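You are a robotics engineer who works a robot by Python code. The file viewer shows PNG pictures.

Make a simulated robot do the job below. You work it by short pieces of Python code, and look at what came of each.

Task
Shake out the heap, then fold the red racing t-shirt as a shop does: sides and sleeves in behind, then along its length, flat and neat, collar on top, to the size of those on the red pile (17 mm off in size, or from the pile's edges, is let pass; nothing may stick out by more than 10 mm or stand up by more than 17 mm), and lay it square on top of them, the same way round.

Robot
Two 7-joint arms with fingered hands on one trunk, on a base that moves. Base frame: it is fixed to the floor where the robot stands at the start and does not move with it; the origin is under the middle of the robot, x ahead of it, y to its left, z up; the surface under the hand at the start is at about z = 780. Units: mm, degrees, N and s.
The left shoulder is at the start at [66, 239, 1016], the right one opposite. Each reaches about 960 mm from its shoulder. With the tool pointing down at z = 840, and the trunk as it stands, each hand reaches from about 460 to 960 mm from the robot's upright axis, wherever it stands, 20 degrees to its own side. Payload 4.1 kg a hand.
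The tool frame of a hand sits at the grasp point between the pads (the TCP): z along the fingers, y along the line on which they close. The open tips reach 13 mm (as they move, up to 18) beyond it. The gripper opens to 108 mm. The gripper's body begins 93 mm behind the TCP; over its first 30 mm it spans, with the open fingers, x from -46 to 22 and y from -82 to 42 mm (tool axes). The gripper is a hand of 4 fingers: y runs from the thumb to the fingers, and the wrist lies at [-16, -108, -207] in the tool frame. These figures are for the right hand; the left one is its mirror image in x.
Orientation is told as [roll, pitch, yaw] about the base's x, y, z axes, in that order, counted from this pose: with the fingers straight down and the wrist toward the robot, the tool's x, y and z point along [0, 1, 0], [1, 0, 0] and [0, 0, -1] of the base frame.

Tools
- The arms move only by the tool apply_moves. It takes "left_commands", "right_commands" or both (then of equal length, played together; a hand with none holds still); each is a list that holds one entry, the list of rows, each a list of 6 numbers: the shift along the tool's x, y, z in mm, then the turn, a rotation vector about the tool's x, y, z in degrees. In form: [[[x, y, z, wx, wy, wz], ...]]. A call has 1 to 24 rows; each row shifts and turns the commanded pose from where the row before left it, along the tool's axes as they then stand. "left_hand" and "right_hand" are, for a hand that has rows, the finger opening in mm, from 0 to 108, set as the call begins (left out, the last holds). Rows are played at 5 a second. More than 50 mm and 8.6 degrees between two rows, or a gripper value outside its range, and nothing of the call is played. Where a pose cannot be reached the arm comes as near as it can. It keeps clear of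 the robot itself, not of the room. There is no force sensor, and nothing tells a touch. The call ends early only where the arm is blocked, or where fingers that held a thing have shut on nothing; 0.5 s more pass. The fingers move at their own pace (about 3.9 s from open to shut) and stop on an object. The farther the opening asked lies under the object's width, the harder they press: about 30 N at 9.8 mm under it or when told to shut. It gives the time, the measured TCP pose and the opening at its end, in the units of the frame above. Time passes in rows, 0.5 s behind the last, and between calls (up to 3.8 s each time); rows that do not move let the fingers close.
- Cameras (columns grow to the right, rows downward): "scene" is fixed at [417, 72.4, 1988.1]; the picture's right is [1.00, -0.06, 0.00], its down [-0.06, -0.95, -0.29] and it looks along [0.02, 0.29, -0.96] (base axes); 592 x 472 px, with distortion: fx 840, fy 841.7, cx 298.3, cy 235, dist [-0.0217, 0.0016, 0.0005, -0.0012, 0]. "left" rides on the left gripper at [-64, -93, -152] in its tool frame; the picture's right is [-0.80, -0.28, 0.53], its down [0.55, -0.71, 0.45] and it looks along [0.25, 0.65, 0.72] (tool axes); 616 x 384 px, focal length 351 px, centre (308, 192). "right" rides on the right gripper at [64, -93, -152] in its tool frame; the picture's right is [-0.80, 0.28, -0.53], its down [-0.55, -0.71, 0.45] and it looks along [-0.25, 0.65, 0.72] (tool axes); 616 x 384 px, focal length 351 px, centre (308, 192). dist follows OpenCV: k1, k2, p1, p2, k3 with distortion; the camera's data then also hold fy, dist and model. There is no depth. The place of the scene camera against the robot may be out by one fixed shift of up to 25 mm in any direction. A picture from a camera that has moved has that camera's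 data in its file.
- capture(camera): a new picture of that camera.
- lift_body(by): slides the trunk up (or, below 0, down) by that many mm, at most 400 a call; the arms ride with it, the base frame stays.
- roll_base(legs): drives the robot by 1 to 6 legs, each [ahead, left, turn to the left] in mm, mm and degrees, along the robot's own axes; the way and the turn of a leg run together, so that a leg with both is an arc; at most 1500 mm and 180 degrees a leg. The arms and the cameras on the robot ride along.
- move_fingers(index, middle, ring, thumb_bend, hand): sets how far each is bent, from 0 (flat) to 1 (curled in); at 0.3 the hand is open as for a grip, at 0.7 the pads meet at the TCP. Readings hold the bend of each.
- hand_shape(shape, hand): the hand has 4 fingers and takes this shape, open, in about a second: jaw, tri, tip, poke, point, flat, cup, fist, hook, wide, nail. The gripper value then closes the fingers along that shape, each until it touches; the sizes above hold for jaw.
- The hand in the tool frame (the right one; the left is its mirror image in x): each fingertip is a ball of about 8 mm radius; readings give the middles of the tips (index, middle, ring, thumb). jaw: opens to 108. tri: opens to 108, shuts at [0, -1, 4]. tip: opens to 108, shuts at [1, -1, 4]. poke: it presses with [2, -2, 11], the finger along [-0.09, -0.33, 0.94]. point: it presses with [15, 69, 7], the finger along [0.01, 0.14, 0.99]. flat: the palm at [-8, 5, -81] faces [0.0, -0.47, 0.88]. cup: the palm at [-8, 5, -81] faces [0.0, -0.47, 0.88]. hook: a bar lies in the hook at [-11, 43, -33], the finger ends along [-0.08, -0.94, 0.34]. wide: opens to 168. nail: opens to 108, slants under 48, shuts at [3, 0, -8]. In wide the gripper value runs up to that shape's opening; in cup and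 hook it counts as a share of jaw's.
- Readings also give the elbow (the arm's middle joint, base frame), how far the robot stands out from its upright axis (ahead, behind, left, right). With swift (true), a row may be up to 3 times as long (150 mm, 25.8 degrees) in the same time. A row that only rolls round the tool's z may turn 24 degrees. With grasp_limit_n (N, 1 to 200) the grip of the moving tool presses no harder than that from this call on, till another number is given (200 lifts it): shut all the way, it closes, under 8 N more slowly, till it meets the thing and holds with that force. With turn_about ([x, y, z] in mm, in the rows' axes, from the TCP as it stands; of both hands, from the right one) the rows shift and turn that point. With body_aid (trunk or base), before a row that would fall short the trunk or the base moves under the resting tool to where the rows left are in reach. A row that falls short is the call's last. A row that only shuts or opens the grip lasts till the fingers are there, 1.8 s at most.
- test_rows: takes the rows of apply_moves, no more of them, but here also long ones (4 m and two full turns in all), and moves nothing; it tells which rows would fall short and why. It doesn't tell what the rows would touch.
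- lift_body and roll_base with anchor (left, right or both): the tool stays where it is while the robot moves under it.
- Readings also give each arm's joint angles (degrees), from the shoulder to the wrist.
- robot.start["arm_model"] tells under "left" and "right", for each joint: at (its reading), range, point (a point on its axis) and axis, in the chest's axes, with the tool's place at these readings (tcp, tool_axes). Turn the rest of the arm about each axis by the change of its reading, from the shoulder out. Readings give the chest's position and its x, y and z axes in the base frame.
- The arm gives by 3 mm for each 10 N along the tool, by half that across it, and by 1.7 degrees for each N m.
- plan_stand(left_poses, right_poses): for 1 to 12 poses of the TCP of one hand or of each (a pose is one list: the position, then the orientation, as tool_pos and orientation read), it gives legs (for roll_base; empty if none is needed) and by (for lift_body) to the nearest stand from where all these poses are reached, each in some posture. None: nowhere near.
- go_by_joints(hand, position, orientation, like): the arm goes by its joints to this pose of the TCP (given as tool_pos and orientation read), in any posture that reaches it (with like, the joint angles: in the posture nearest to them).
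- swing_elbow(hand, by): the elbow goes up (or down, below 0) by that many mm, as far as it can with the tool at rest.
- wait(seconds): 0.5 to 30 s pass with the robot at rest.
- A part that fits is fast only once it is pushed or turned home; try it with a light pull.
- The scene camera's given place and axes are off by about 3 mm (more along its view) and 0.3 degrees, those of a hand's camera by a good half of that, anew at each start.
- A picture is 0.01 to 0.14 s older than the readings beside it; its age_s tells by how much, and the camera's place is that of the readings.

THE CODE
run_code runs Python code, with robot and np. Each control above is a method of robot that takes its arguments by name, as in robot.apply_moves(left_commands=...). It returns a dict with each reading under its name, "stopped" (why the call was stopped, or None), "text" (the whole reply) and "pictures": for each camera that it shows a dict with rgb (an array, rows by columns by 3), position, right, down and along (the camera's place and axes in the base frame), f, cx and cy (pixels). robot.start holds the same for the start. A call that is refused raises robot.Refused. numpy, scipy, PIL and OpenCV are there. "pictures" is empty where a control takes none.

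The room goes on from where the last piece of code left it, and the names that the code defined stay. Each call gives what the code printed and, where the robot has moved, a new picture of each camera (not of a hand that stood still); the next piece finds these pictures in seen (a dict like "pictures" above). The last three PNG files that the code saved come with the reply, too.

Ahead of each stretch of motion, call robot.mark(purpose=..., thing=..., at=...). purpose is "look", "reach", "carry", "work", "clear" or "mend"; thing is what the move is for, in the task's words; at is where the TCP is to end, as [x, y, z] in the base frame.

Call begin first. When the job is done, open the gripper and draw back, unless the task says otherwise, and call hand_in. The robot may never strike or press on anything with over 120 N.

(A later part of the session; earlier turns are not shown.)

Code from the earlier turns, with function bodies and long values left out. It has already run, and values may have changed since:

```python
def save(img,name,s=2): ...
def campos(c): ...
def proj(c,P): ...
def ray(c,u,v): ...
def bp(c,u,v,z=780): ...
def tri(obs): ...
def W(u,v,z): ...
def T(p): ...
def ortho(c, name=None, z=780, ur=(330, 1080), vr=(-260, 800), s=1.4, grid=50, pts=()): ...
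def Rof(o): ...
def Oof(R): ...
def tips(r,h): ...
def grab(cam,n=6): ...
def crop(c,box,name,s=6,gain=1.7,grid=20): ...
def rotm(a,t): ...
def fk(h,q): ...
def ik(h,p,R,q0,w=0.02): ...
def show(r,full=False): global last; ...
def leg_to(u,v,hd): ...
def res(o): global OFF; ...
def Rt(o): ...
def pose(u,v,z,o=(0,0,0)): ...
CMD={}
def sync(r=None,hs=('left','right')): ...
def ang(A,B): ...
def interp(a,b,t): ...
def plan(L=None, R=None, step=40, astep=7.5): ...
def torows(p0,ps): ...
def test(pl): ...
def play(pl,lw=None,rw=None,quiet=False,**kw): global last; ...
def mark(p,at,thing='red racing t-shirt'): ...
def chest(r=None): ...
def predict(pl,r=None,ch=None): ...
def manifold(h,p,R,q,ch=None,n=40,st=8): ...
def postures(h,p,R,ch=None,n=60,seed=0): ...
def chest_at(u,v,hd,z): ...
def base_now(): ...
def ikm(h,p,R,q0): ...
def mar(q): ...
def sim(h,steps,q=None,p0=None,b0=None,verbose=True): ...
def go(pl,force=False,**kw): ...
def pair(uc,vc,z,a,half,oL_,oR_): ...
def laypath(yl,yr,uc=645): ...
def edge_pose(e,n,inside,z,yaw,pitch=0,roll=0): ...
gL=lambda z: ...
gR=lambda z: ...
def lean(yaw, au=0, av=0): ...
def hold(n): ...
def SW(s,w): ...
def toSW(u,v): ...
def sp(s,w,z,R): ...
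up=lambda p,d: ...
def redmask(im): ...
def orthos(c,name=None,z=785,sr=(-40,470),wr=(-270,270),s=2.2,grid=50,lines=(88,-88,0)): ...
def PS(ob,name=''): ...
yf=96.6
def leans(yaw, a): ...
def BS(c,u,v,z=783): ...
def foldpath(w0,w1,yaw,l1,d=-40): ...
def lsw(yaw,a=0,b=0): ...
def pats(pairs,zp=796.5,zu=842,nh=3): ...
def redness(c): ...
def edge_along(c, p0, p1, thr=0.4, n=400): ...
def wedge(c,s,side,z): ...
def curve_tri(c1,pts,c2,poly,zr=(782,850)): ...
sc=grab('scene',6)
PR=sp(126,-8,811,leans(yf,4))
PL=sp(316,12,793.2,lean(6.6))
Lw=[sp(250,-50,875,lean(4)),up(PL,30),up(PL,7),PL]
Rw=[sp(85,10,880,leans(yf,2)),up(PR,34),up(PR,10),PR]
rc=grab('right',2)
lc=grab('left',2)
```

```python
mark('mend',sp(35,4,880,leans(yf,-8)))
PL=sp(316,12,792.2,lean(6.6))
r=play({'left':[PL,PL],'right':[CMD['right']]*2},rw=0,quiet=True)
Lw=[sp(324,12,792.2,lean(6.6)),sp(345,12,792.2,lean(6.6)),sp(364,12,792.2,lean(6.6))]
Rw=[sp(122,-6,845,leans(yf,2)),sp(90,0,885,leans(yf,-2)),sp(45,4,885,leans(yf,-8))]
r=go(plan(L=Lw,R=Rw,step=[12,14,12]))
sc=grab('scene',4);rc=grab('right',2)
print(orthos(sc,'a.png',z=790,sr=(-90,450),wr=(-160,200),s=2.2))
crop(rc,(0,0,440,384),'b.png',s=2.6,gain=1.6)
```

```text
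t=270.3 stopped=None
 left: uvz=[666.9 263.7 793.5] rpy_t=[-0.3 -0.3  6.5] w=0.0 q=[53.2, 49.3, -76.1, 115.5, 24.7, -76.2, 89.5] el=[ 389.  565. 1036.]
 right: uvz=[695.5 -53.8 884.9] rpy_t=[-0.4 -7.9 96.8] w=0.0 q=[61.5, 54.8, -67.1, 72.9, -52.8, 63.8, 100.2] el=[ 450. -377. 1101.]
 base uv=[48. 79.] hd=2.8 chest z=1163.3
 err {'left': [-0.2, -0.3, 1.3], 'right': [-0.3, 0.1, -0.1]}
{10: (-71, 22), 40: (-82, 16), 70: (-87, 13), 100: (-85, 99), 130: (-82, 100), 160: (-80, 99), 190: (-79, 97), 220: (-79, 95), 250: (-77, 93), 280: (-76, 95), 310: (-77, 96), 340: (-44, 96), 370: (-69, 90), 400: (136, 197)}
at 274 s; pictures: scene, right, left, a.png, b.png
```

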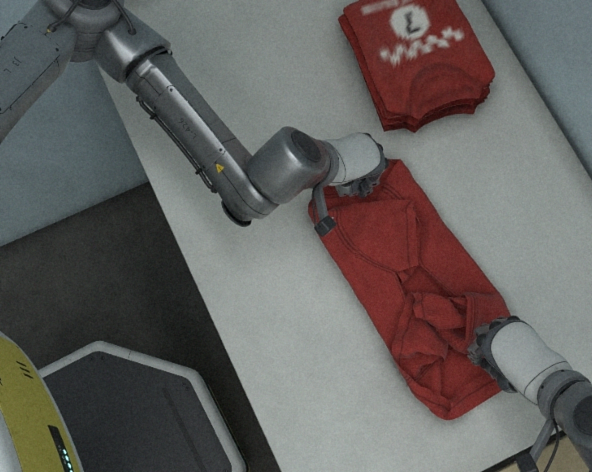

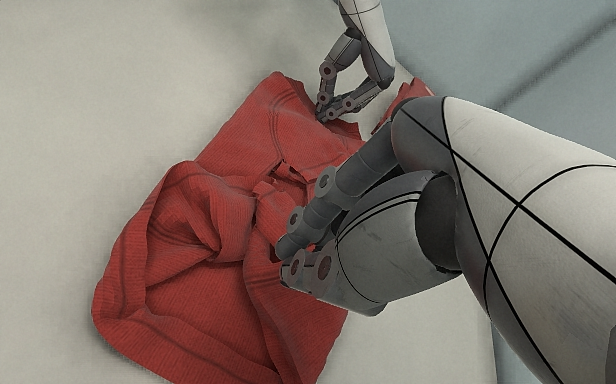

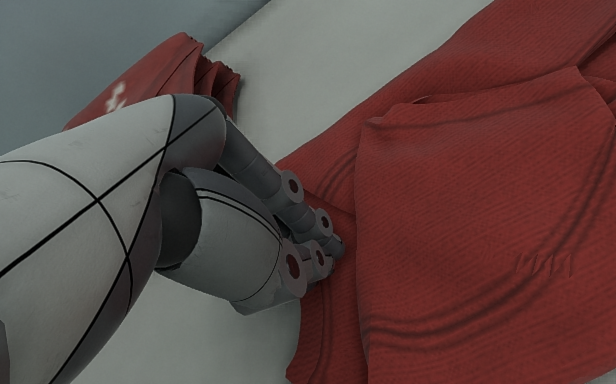

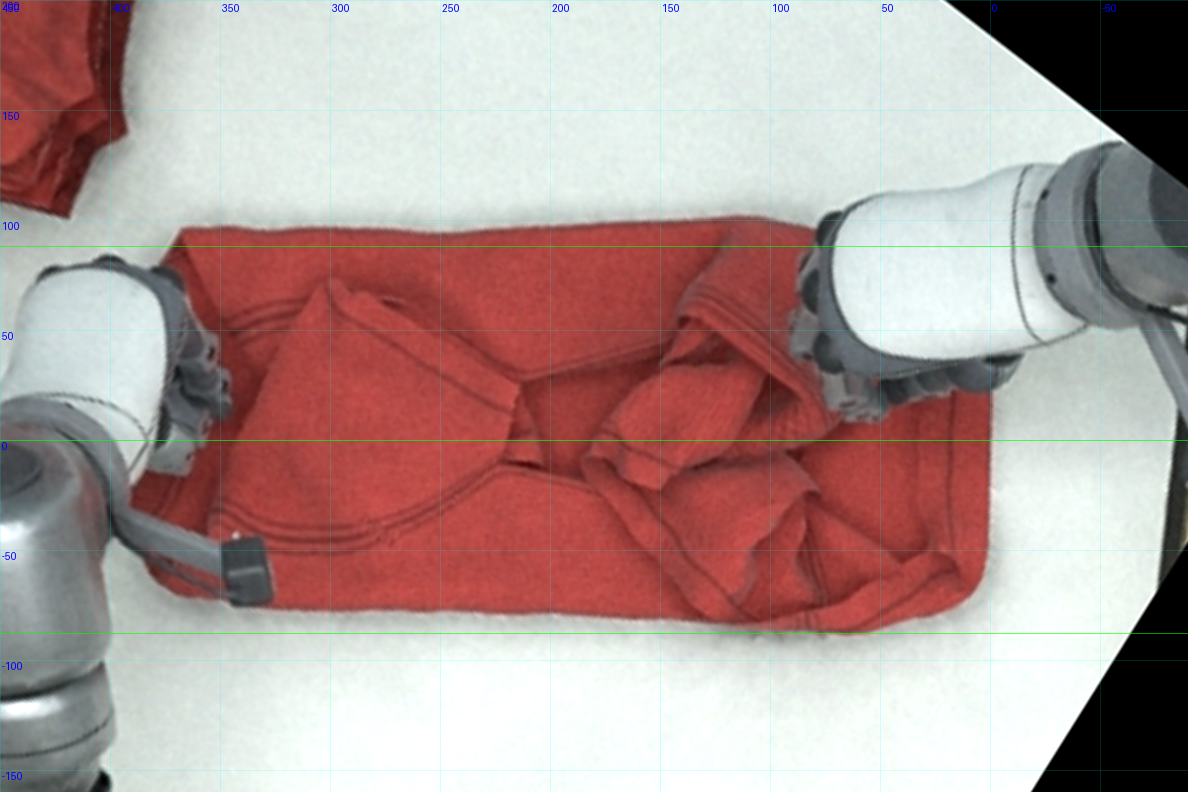

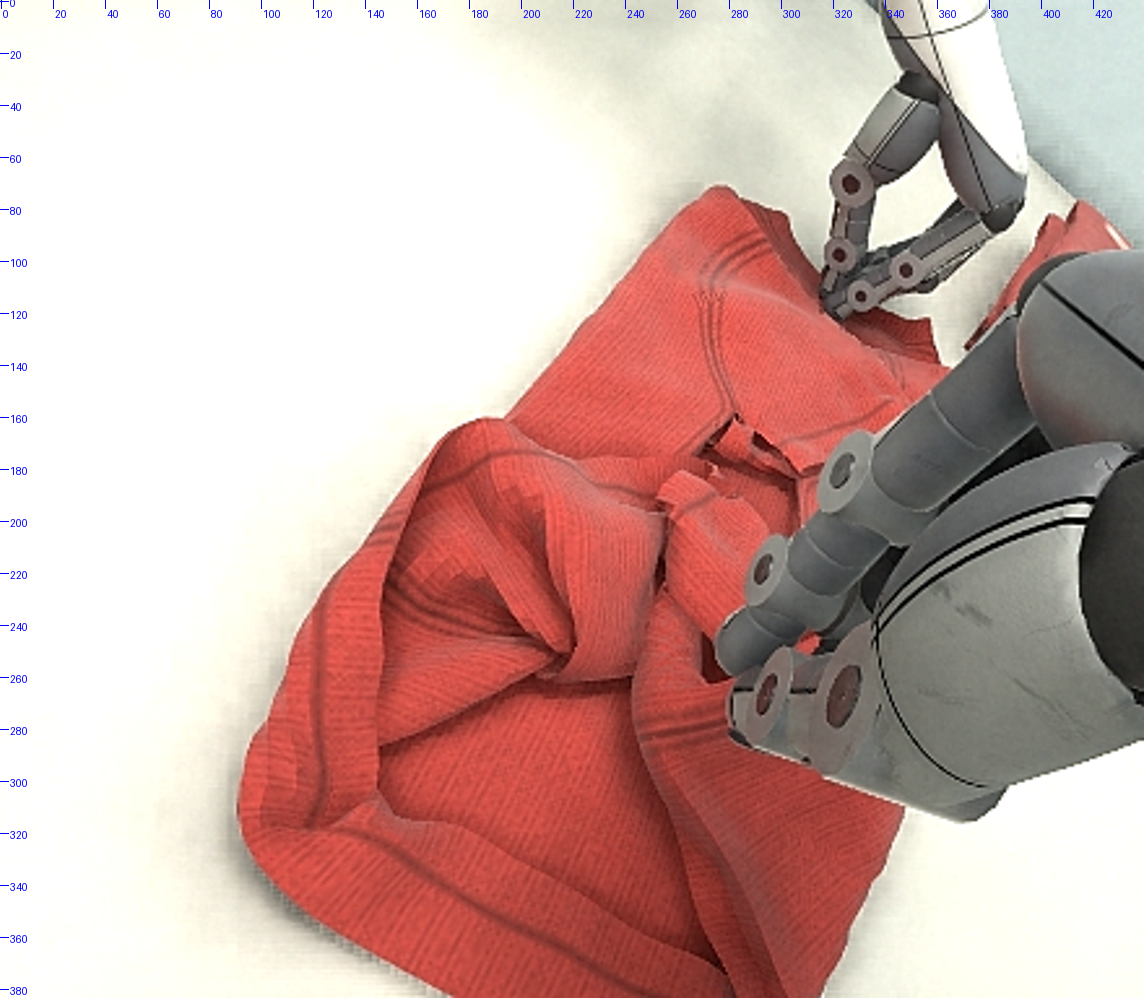

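```python
sc=grab('scene',8);rc=grab('right',3)
crop(sc,(380,255,535,425),'a.png',s=6.5,gain=2.1,grid=10)
crop(rc,(190,140,340,290),'b.png',s=7,gain=1.8,grid=10)
for y in (28,):
    sim('right',[(sp(160,3,850,lean(y)),None),(sp(160,3,806,lean(y)),None),(sp(60,5,890,lean(y+30)),None),(sp(-15,5,810,lean(96)),None)])
```

```text
r [682.  60. 850.] q [ 113.   33. -147.  106.    3.  -22.  146.] el [ 503. -175. 1335.] vmax -175 marg 0 err 0.0
  r [682.  60. 806.] q [ 107.   31. -146.  103.    1.  -24.  146.] el [ 517. -175. 1295.] vmax -175 marg 1 err 0.0
  r [695. -39. 890.] q [ 101.   57. -131.   96.  -19.   11.  120.] el [ 465. -337. 1294.] vmax -221 marg 3 err 0.0
  r [ 704. -113.  810.] q [  81.   55. -116.   71.  -18.   48.   76.] el [ 473. -356. 1183.] vmax -353 marg 21 err 0.0
at 282 s; pictures: a.png, b.png
```

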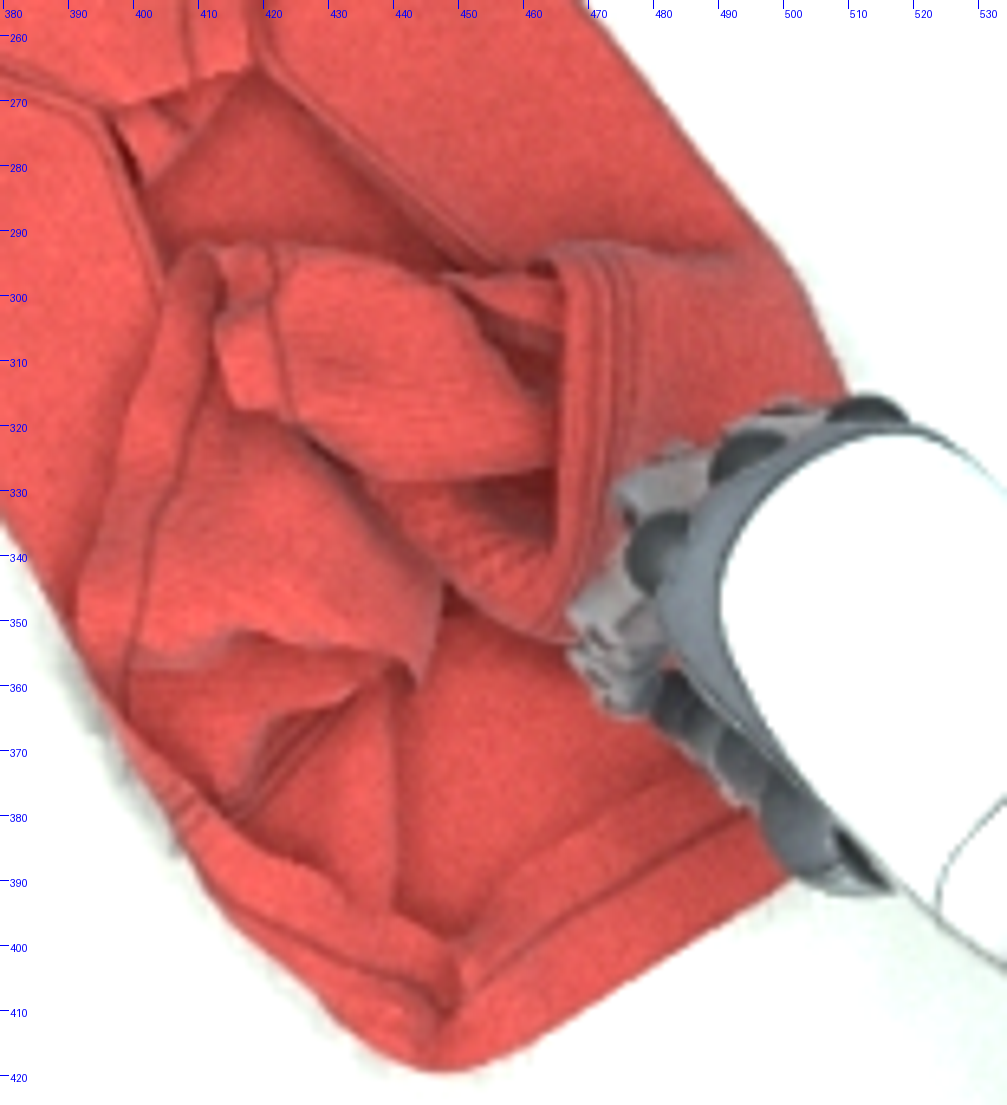

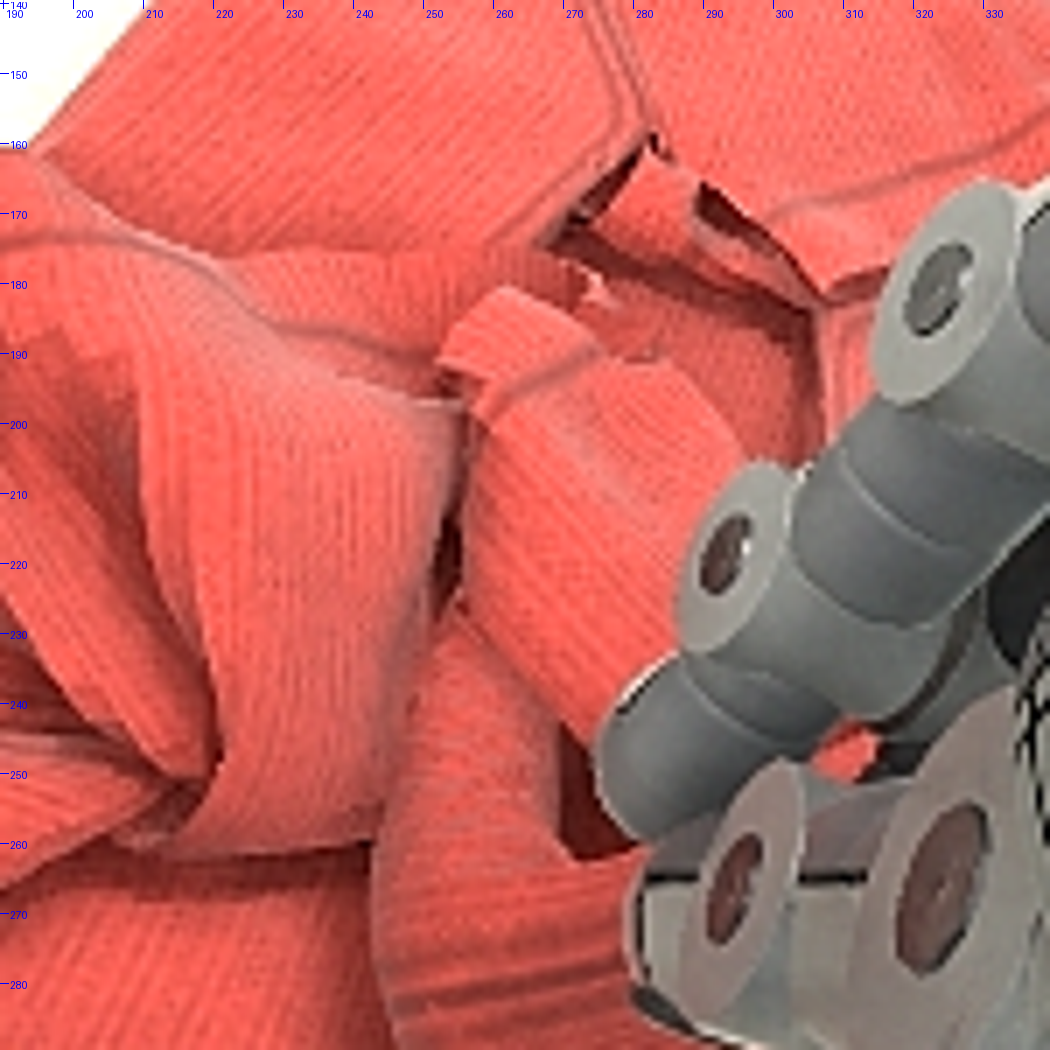

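```python
PS([(sc,424,319),(rc,258,198)],'stitch near')
PS([(sc,421,300),(rc,274,190)],'stitch far')
print([BS(sc,*p,812).tolist() for p in [(430,307),(430,292),(430,324),(445,297),(445,328),(415,293)]])
for y in (62,72):
    print(y);sim('right',[(sp(156,2,850,lean(y)),None),(sp(156,2,802,lean(y)),None),(sp(60,5,890,lean(y+15)),None),(sp(-15,5,810,lean(96)),None)])
```

```text
stitch near [140.  -18.5] [662.5  37.9 811.1] [[0.2, -0.1], [-0.3, -0.1]]
stitch far [165.6  -6.2] [671.8  64.8 805.5] [[-0.4, 0.3], [0.7, 0.3]]
[[150.0, -2.0], [168.0, 11.0], [129.0, -16.0], [150.0, 25.0], [113.0, -1.0], [178.0, -9.0]]
62
  r [681.  56. 850.] q [ 75.  49. -84.  86. -85.  37. 168.] el [ 489. -326. 1146.] vmax -326 marg 4 err 0.0
  r [681.  56. 802.] q [ 71.  46. -85.  83. -87.  33. 166.] el [ 488. -319. 1117.] vmax -319 marg 6 err 0.0
  r [695. -39. 890.] q [ 67.  57. -73.  81. -66.  51. 131.] el [ 453. -381. 1135.] vmax -345 marg 19 err 0.0
  r [ 704. -113.  810.] q [ 59.  53. -70.  64. -58.  65.  95.] el [ 444. -376. 1079.] vmax -376 marg 50 err 0.0
72
  r [681.  56. 850.] q [ 72.  48. -81.  82. -76.  41. 149.] el [ 487. -324. 1127.] vmax -324 marg 23 err 0.0
  r [681.  56. 802.] q [ 68.  45. -82.  79. -77.  38. 146.] el [ 485. -318. 1097.] vmax -318 marg 26 err 0.0
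  r [695. -39. 890.] q [ 67.  55. -72.  77. -62.  57. 118.] el [ 460. -370. 1127.] vmax -339 marg 36 err 0.0
  r [ 704. -113.  810.] q [ 59.  53. -71.  64. -57.  65.  94.] el [ 444. -376. 1080.] vmax -374 marg 50 err 0.0
at 282 s; pictures: none, as the robot has not moved
```

```python
PR=sp(148,-2,801,lean(68))
mark('mend',PR)
r=go(plan(R=[sp(110,0,875,lean(80)),up(PR,40),up(PR,10),PR],step=[14,14,12,5]),rw=50,quiet=True)
rc=grab('right',1);crop(rc,(150,130,440,384),'a.png',s=3,gain=1.7)
r=play({'right':[PR]*2},rw=0,quiet=True)
r=go(plan(R=[sp(140,-1,825,lean(70)),sp(120,1,858,lean(74))],step=[9,12]))
sc=grab('scene',3);rc=grab('right',2)
crop(rc,(0,0,440,384),'b.png',s=2.6,gain=1.6)
```

```text
t=293.4 stopped=None
 left: uvz=[666.8 264.1 793.5] rpy_t=[-0.3 -0.3  6.5] w=0.0 q=[53.3, 49.4, -76.0, 115.6, 24.9, -76.2, 89.5] el=[ 389.  565. 1035.]
 right: uvz=[684.4  20.6 858. ] rpy_t=[-0.4 -0.1 74. ] w=0.0 q=[69.2, 52.6, -77.6, 84.6, -73.6, 43.2, 143.4] el=[ 473. -352. 1128.]
 base uv=[48. 79.] hd=2.8 chest z=1162.2
 err {'right': [0.2, 0.3, 0.0]}
at 297 s; pictures: scene, right, a.png, b.png
```

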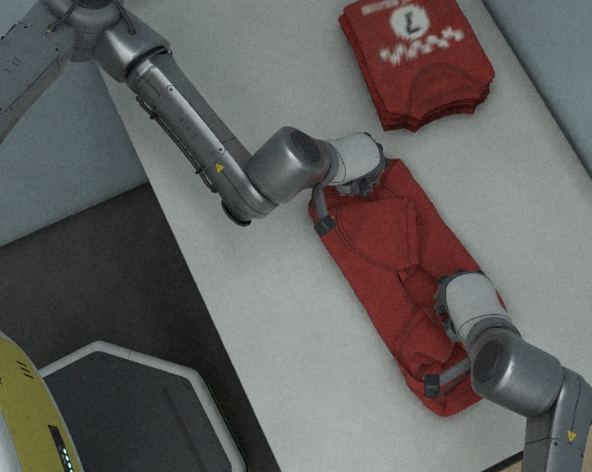

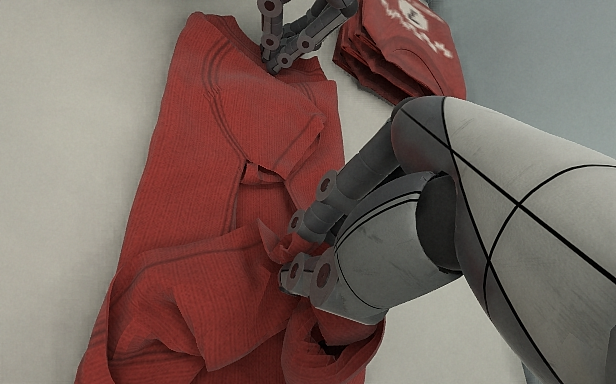

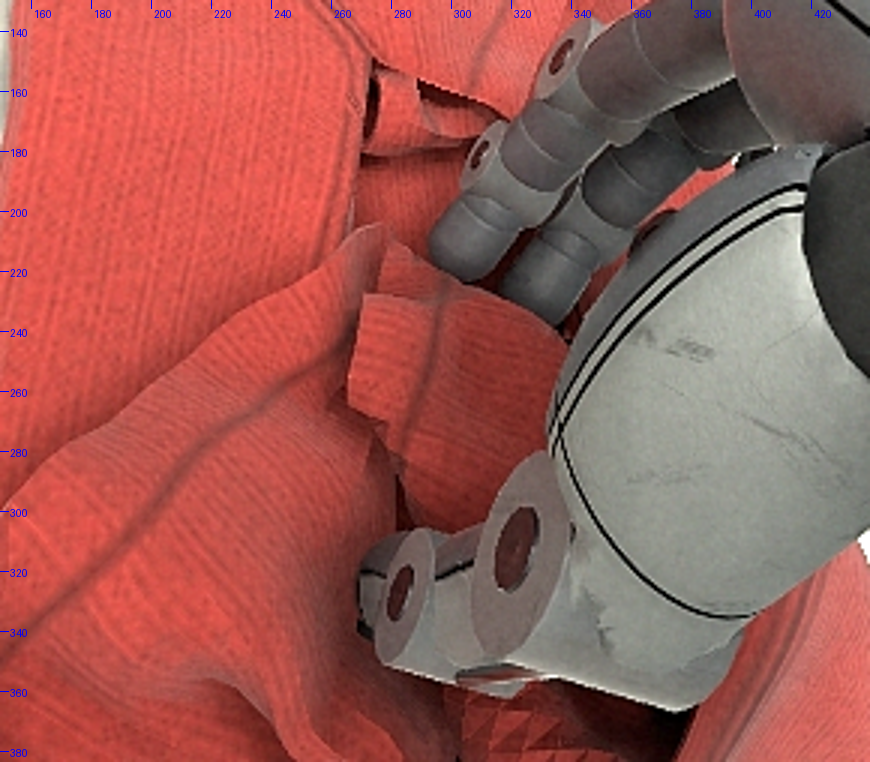

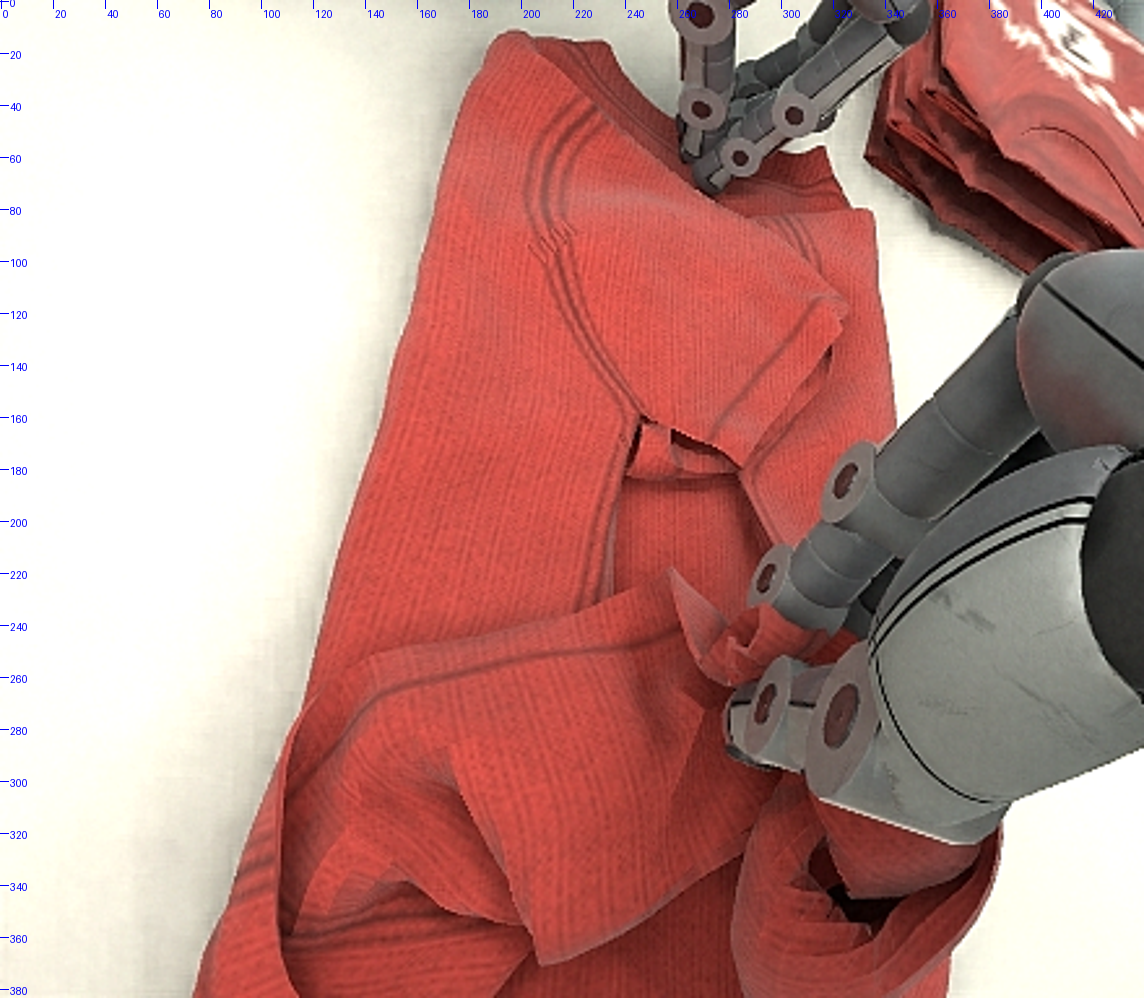

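```python
Rw=[sp(85,4,890,lean(82)),sp(40,8,895,leans(90,-4)),sp(10,10,868,leans(yf,-10))]
mark('mend',Rw[-1])
r=go(plan(R=Rw,step=[14,14,10]))
sc=grab('scene',4);rc=grab('right',2)
print(orthos(sc,'a.png',z=795,sr=(-70,260),wr=(-150,150),s=3.4))
crop(rc,(0,0,440,384),'b.png',s=2.6,gain=1.6)
```

```text
t=301.1 stopped=None
 left: uvz=[667.  263.8 793.5] rpy_t=[-0.3 -0.3  6.5] w=0.0 q=[53.3, 49.4, -76.0, 115.6, 24.8, -76.2, 89.5] el=[ 389.  565. 1035.]
 right: uvz=[705.8 -86.9 867.4] rpy_t=[ -0.5 -10.   96.9] w=0.0 q=[58.1, 55.0, -64.8, 67.9, -50.4, 66.9, 93.4] el=[ 440. -384. 1085.]
 base uv=[48. 79.] hd=2.8 chest z=1162.2
 err {'right': [0.0, 1.0, -0.6]}
{10: (-68, 27), 40: (-82, 34), 70: (-80, 86), 100: (-81, 89), 130: (-81, 88), 160: (-80, 86), 190: (-74, 90), 220: (-69, 89), 250: (-66, 88)}
at 301 s; pictures: scene, right, a.png, b.png
```

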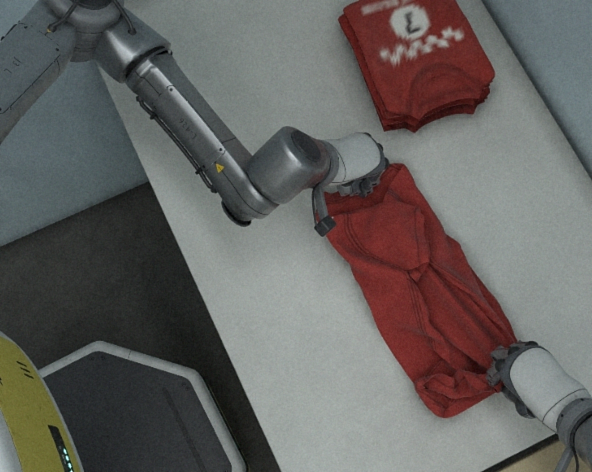

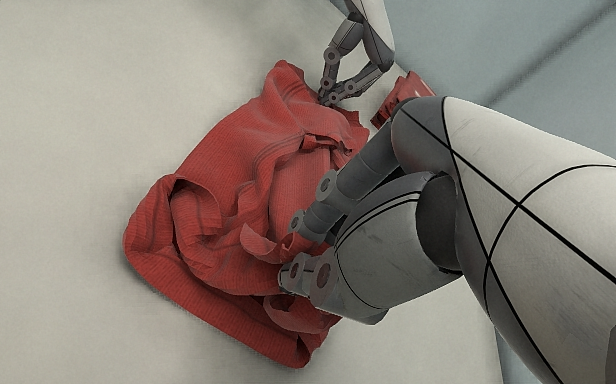

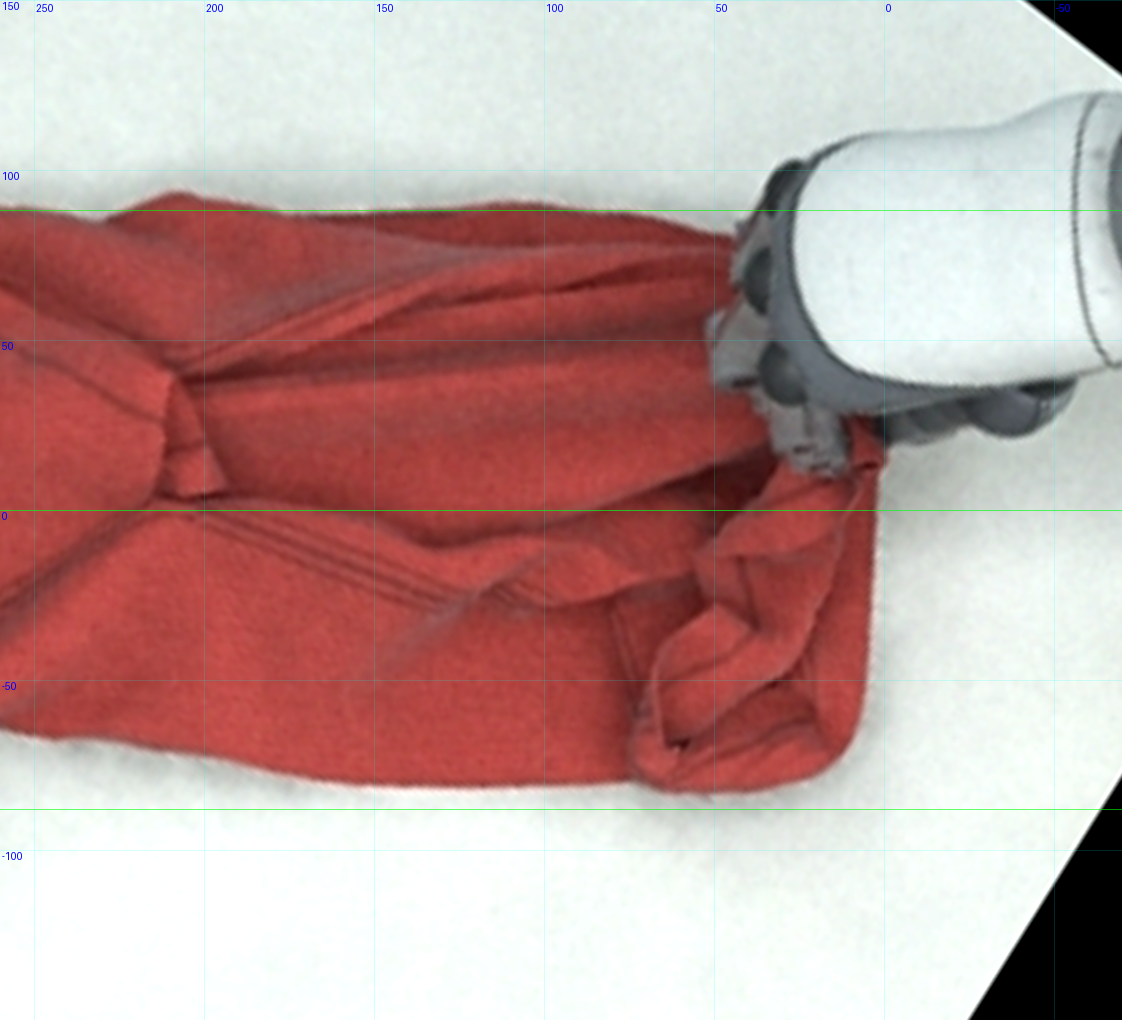

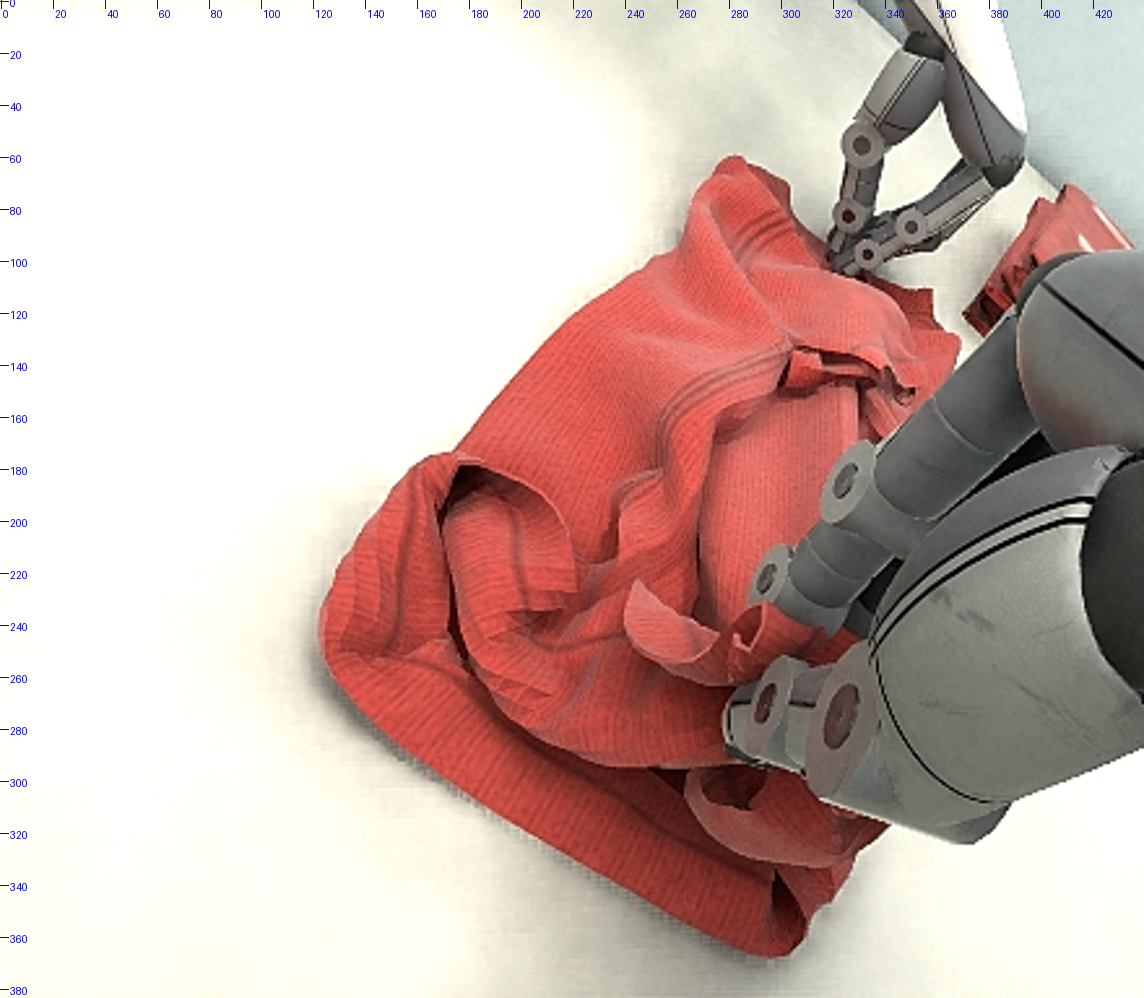

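```python
Rw=[sp(9,9,835,leans(yf,-14)),sp(5,8,806,leans(yf,-16))]
mark('mend',Rw[-1])
r=go(plan(R=Rw,step=[11,8]))
sc=grab('scene',6);rc=grab('right',3);lc=grab('left',2)
print(orthos(sc,'a.png',z=792,sr=(-70,400),wr=(-150,150),s=2.6))
crop(rc,(0,0,440,384),'b.png',s=2.6,gain=1.6)
```

```text
t=303.3 stopped=None
 left: uvz=[667.  263.8 793.6] rpy_t=[-0.3 -0.3  6.5] w=0.0 q=[53.3, 49.4, -76.0, 115.6, 24.8, -76.2, 89.5] el=[ 389.  565. 1035.]
 right: uvz=[705.1 -92.9 806.4] rpy_t=[ -0.2 -15.9  96.9] w=0.0 q=[51.6, 50.5, -63.0, 60.1, -45.9, 67.9, 82.8] el=[ 431. -372. 1037.]
 base uv=[48. 79.] hd=2.8 chest z=1162.3
 err {'right': [0.8, 0.2, 0.4]}
{10: (-67, -5), 40: (-82, 80), 70: (-79, 88), 100: (-80, 90), 130: (-81, 90), 160: (-80, 89), 190: (-74, 93), 220: (-69, 91), 250: (-66, 90), 280: (-63, 91), 310: (-68, 92), 340: (-44, 95), 370: (-38, -14), 400: (135, 150)}
at 304 s; pictures: scene, right, a.png, b.png
```

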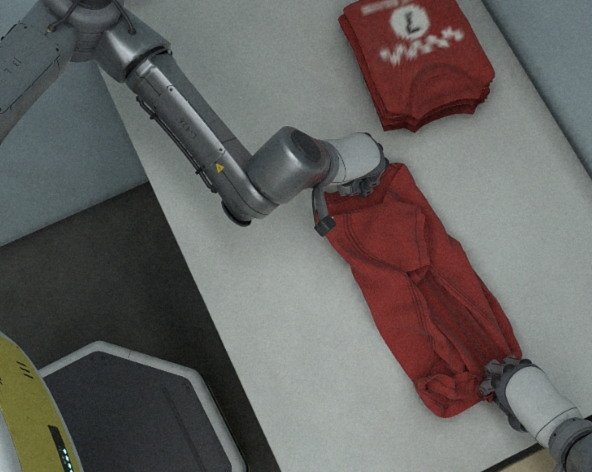

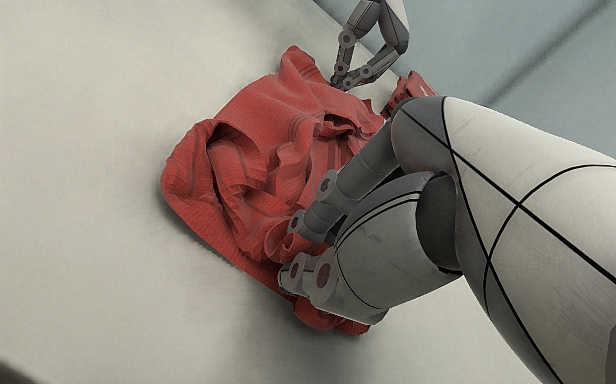

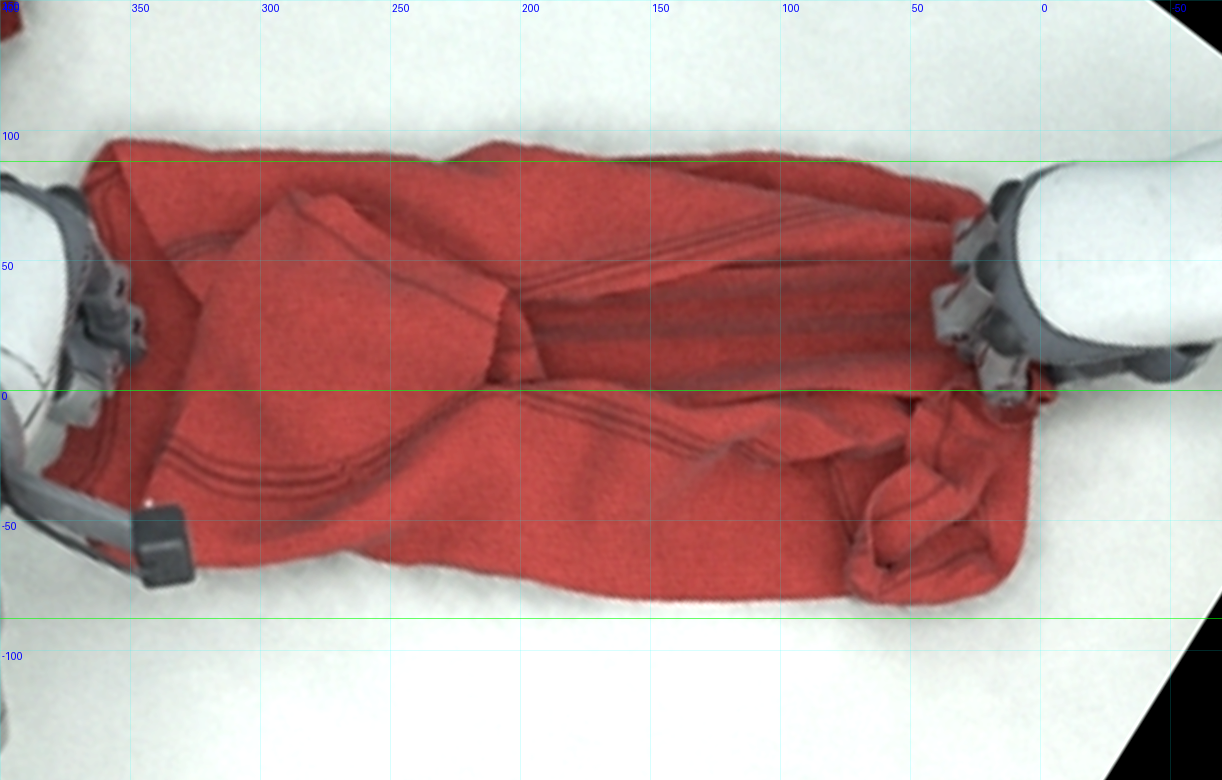

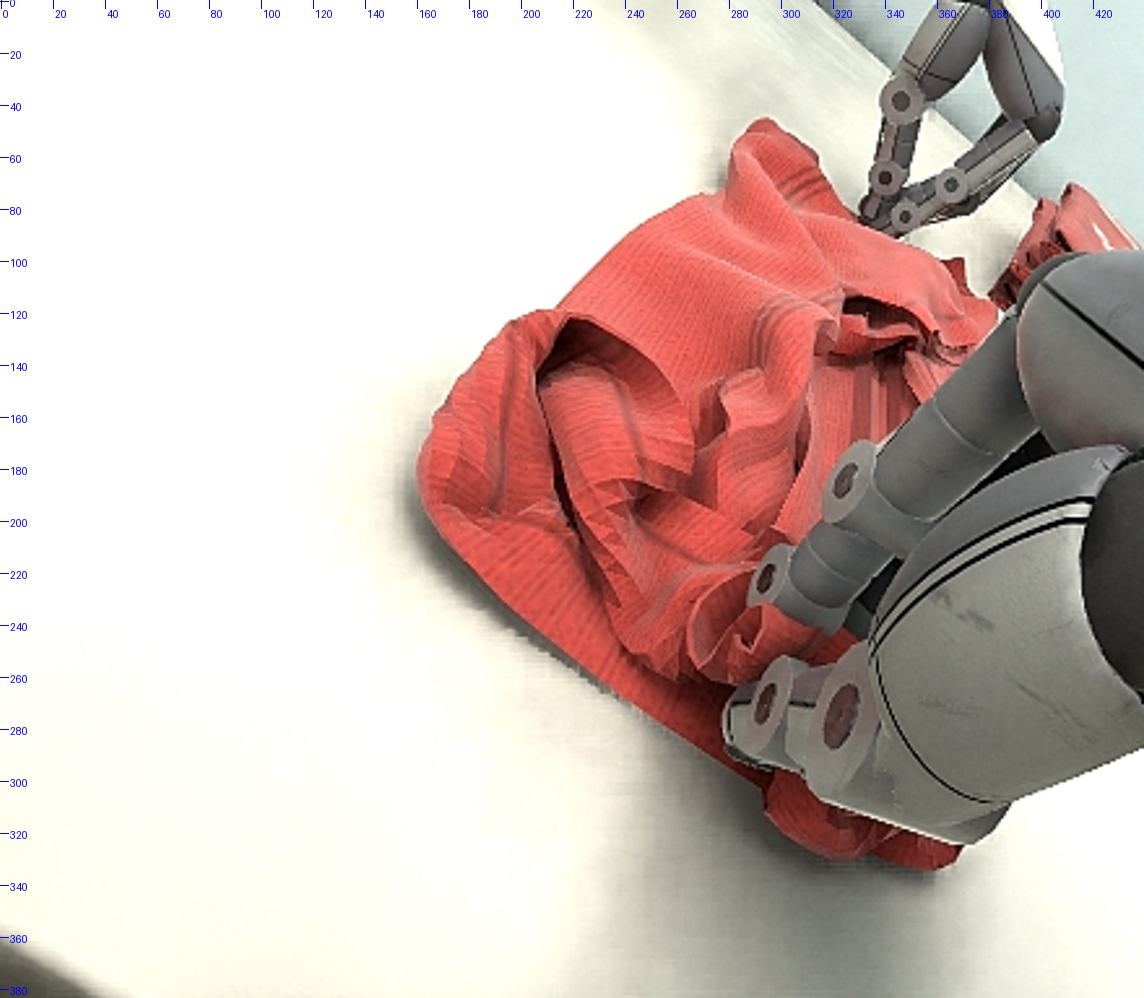

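```python
Lw=[sp(364,12,800,lean(6.6)),sp(355,0,845,lean(6.6)),sp(240,-70,875,lean(4)),sp(120,-110,870,lean(2))]
Rw=[sp(1,8,809,leans(yf,-8)),sp(-8,10,845,leans(yf,-2)),sp(-12,50,865,leans(yf,0)),sp(-10,100,865,leans(yf,0))]
mark('mend',Rw[-1])
pl=plan(L=Lw,R=Rw,step=[1.6,16,35,35])
r=go(pl,lw=36,rw=36)
sc=grab('scene',6);rc=grab('right',3);lc=grab('left',3)
print(orthos(sc,'a.png',z=795,sr=(-70,400),wr=(-150,150),s=2.6))
crop(rc,(0,0,440,384),'b.png',s=2.6,gain=1.6)
crop(lc,(250,0,616,320),'c.png',s=3.2,gain=2.0)
```

```text
t=307.6 stopped=None
 left: uvz=[573.1   8.3 869.3] rpy_t=[-0.2  0.   2.2] w=34.2 q=[67.7, 18.3, -79.1, 118.1, 31.8, -104.4, 104.6] el=[ 482.  360. 1034.]
 right: uvz=[798.4 -97.3 865.5] rpy_t=[-0.3  0.  96.6] w=37.1 q=[69.8, 41.8, -71.6, 38.2, -53.9, 77.0, 86.8] el=[ 501. -291. 1105.]
 base uv=[48. 79.] hd=2.8 chest z=1161.8
 err {'left': [-0.9, 0.8, -0.7], 'right': [0.9, 0.2, 0.5]}
{10: (-8, 57), 40: (-81, 79), 70: (-82, 86), 100: (-82, 90), 130: (-25, 91), 160: (-28, 90), 190: (-78, 92), 220: (-73, 98), 250: (-70, 96), 280: (-63, 98), 310: (-68, 98), 340: (-66, 100), 370: (-59, 86), 400: (133, 150)}
at 308 s; pictures: scene, right, left, a.png, b.png, c.png
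```

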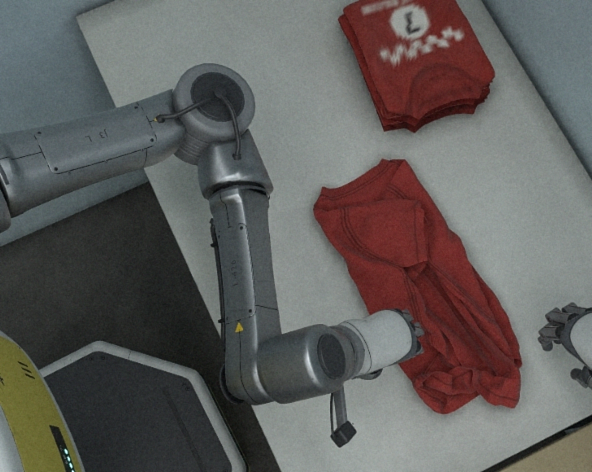

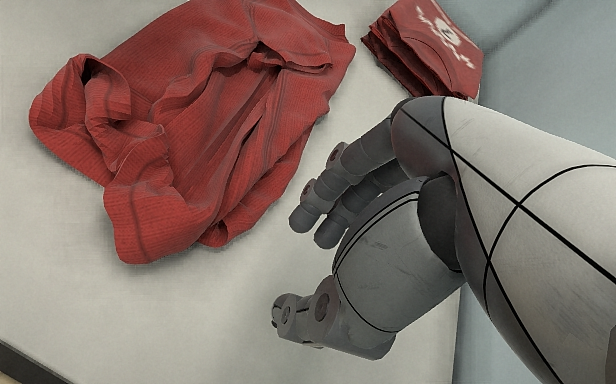

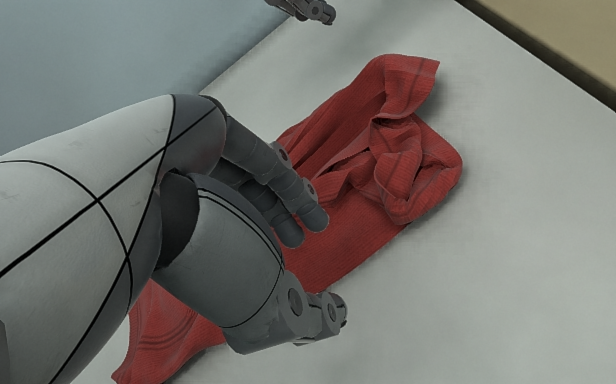

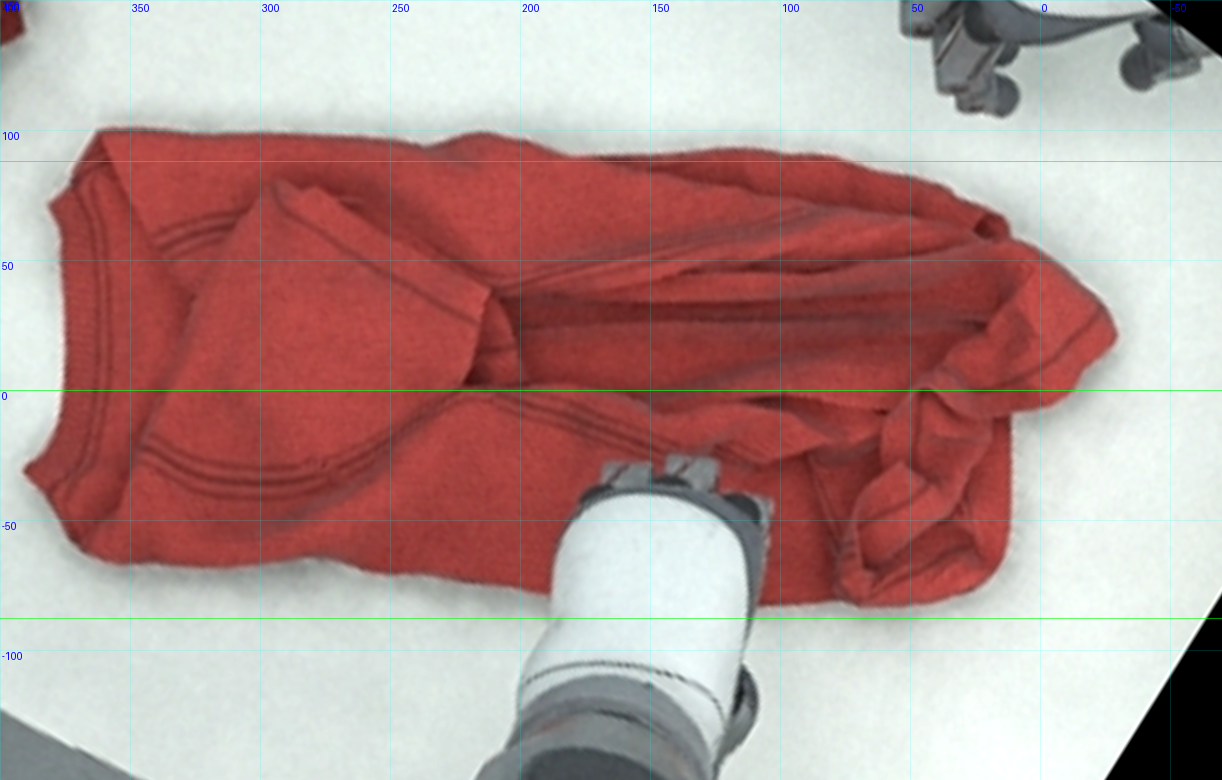

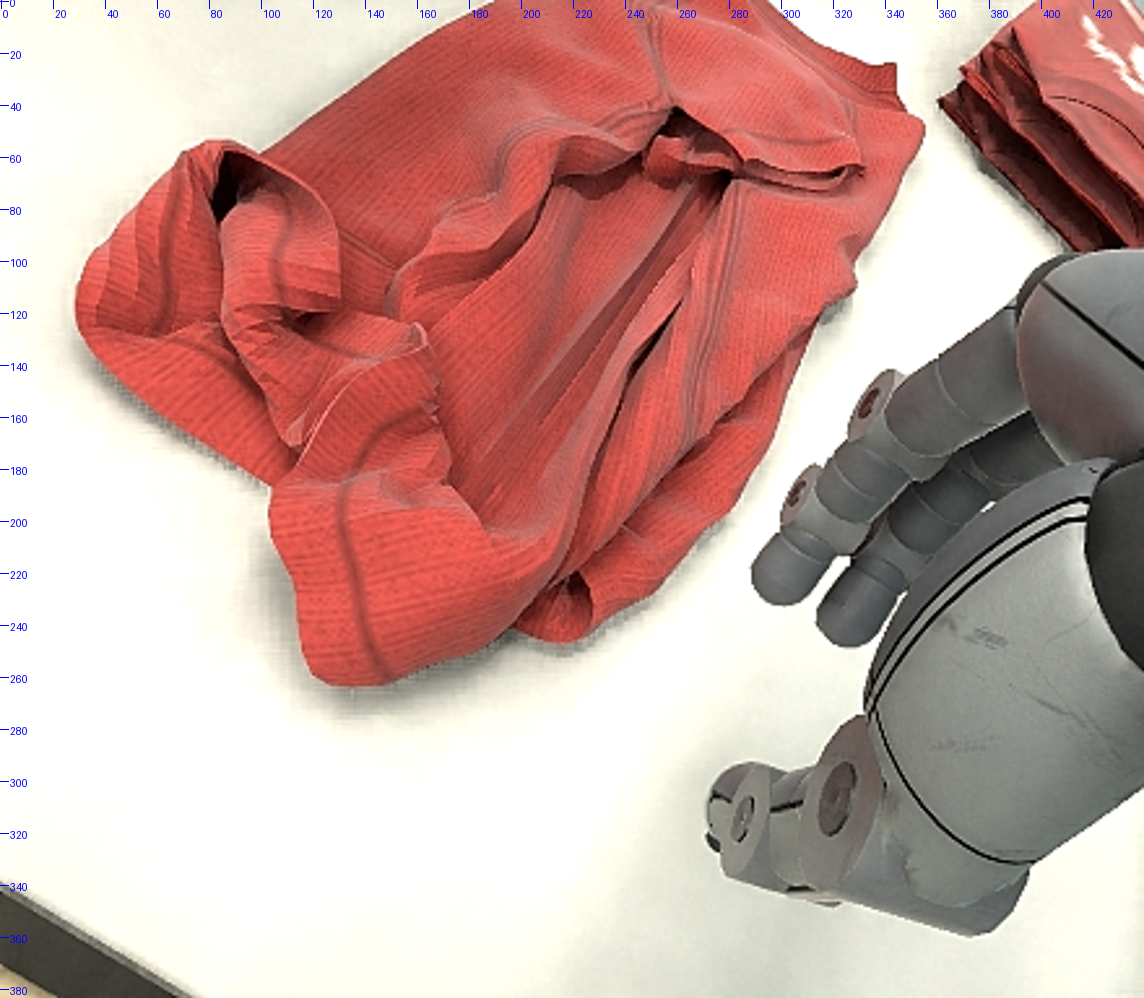

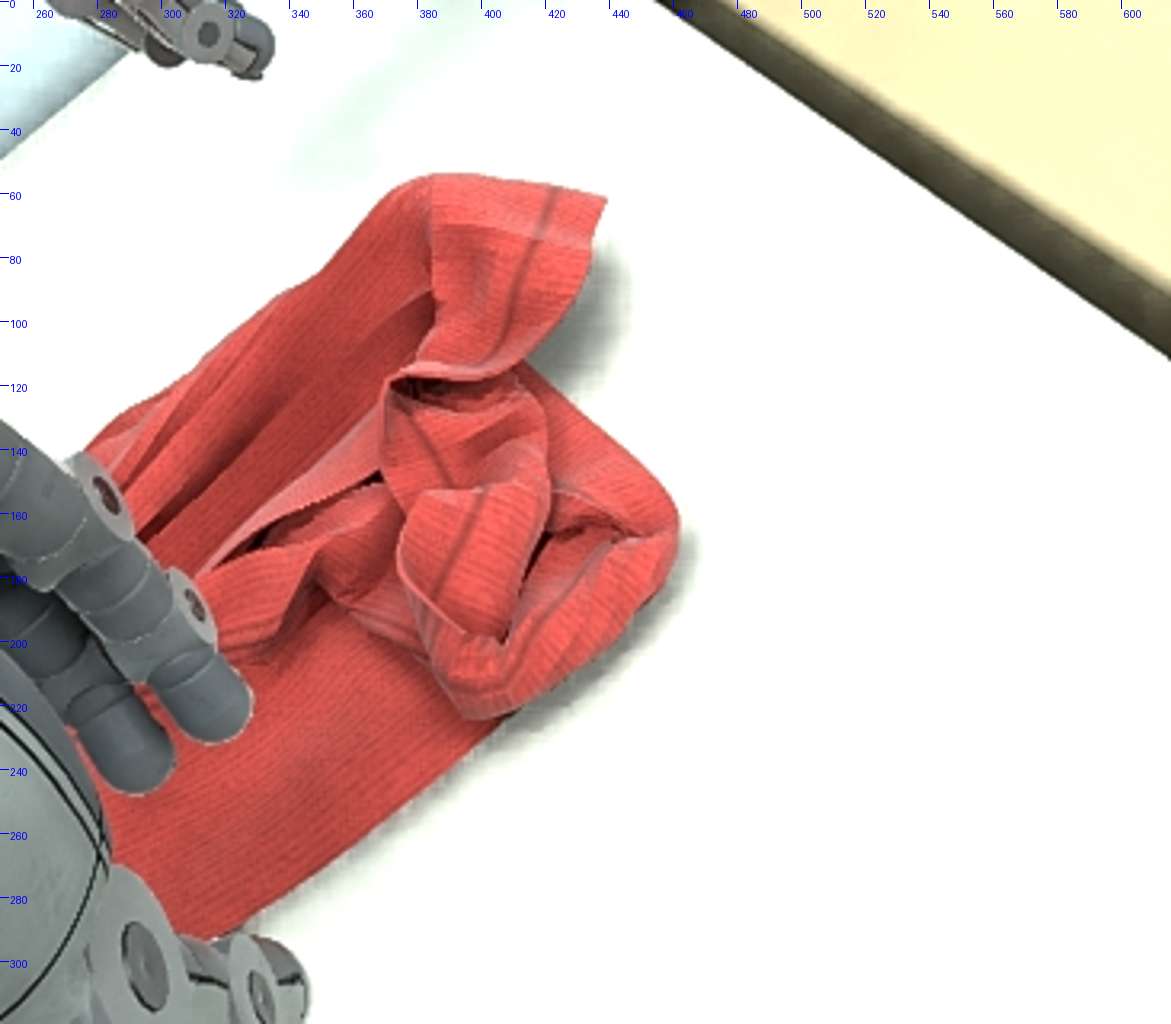

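```python
crop(sc,(395,320,535,430),'a.png',s=8,gain=2.1,grid=10)
crop(rc,(90,160,270,280),'b.png',s=6.5,gain=1.8,grid=10)
crop(lc,(350,130,470,240),'c.png',s=8,gain=2.2,grid=10)
```

```text
at 308 s; pictures: a.png, b.png, c.png
```

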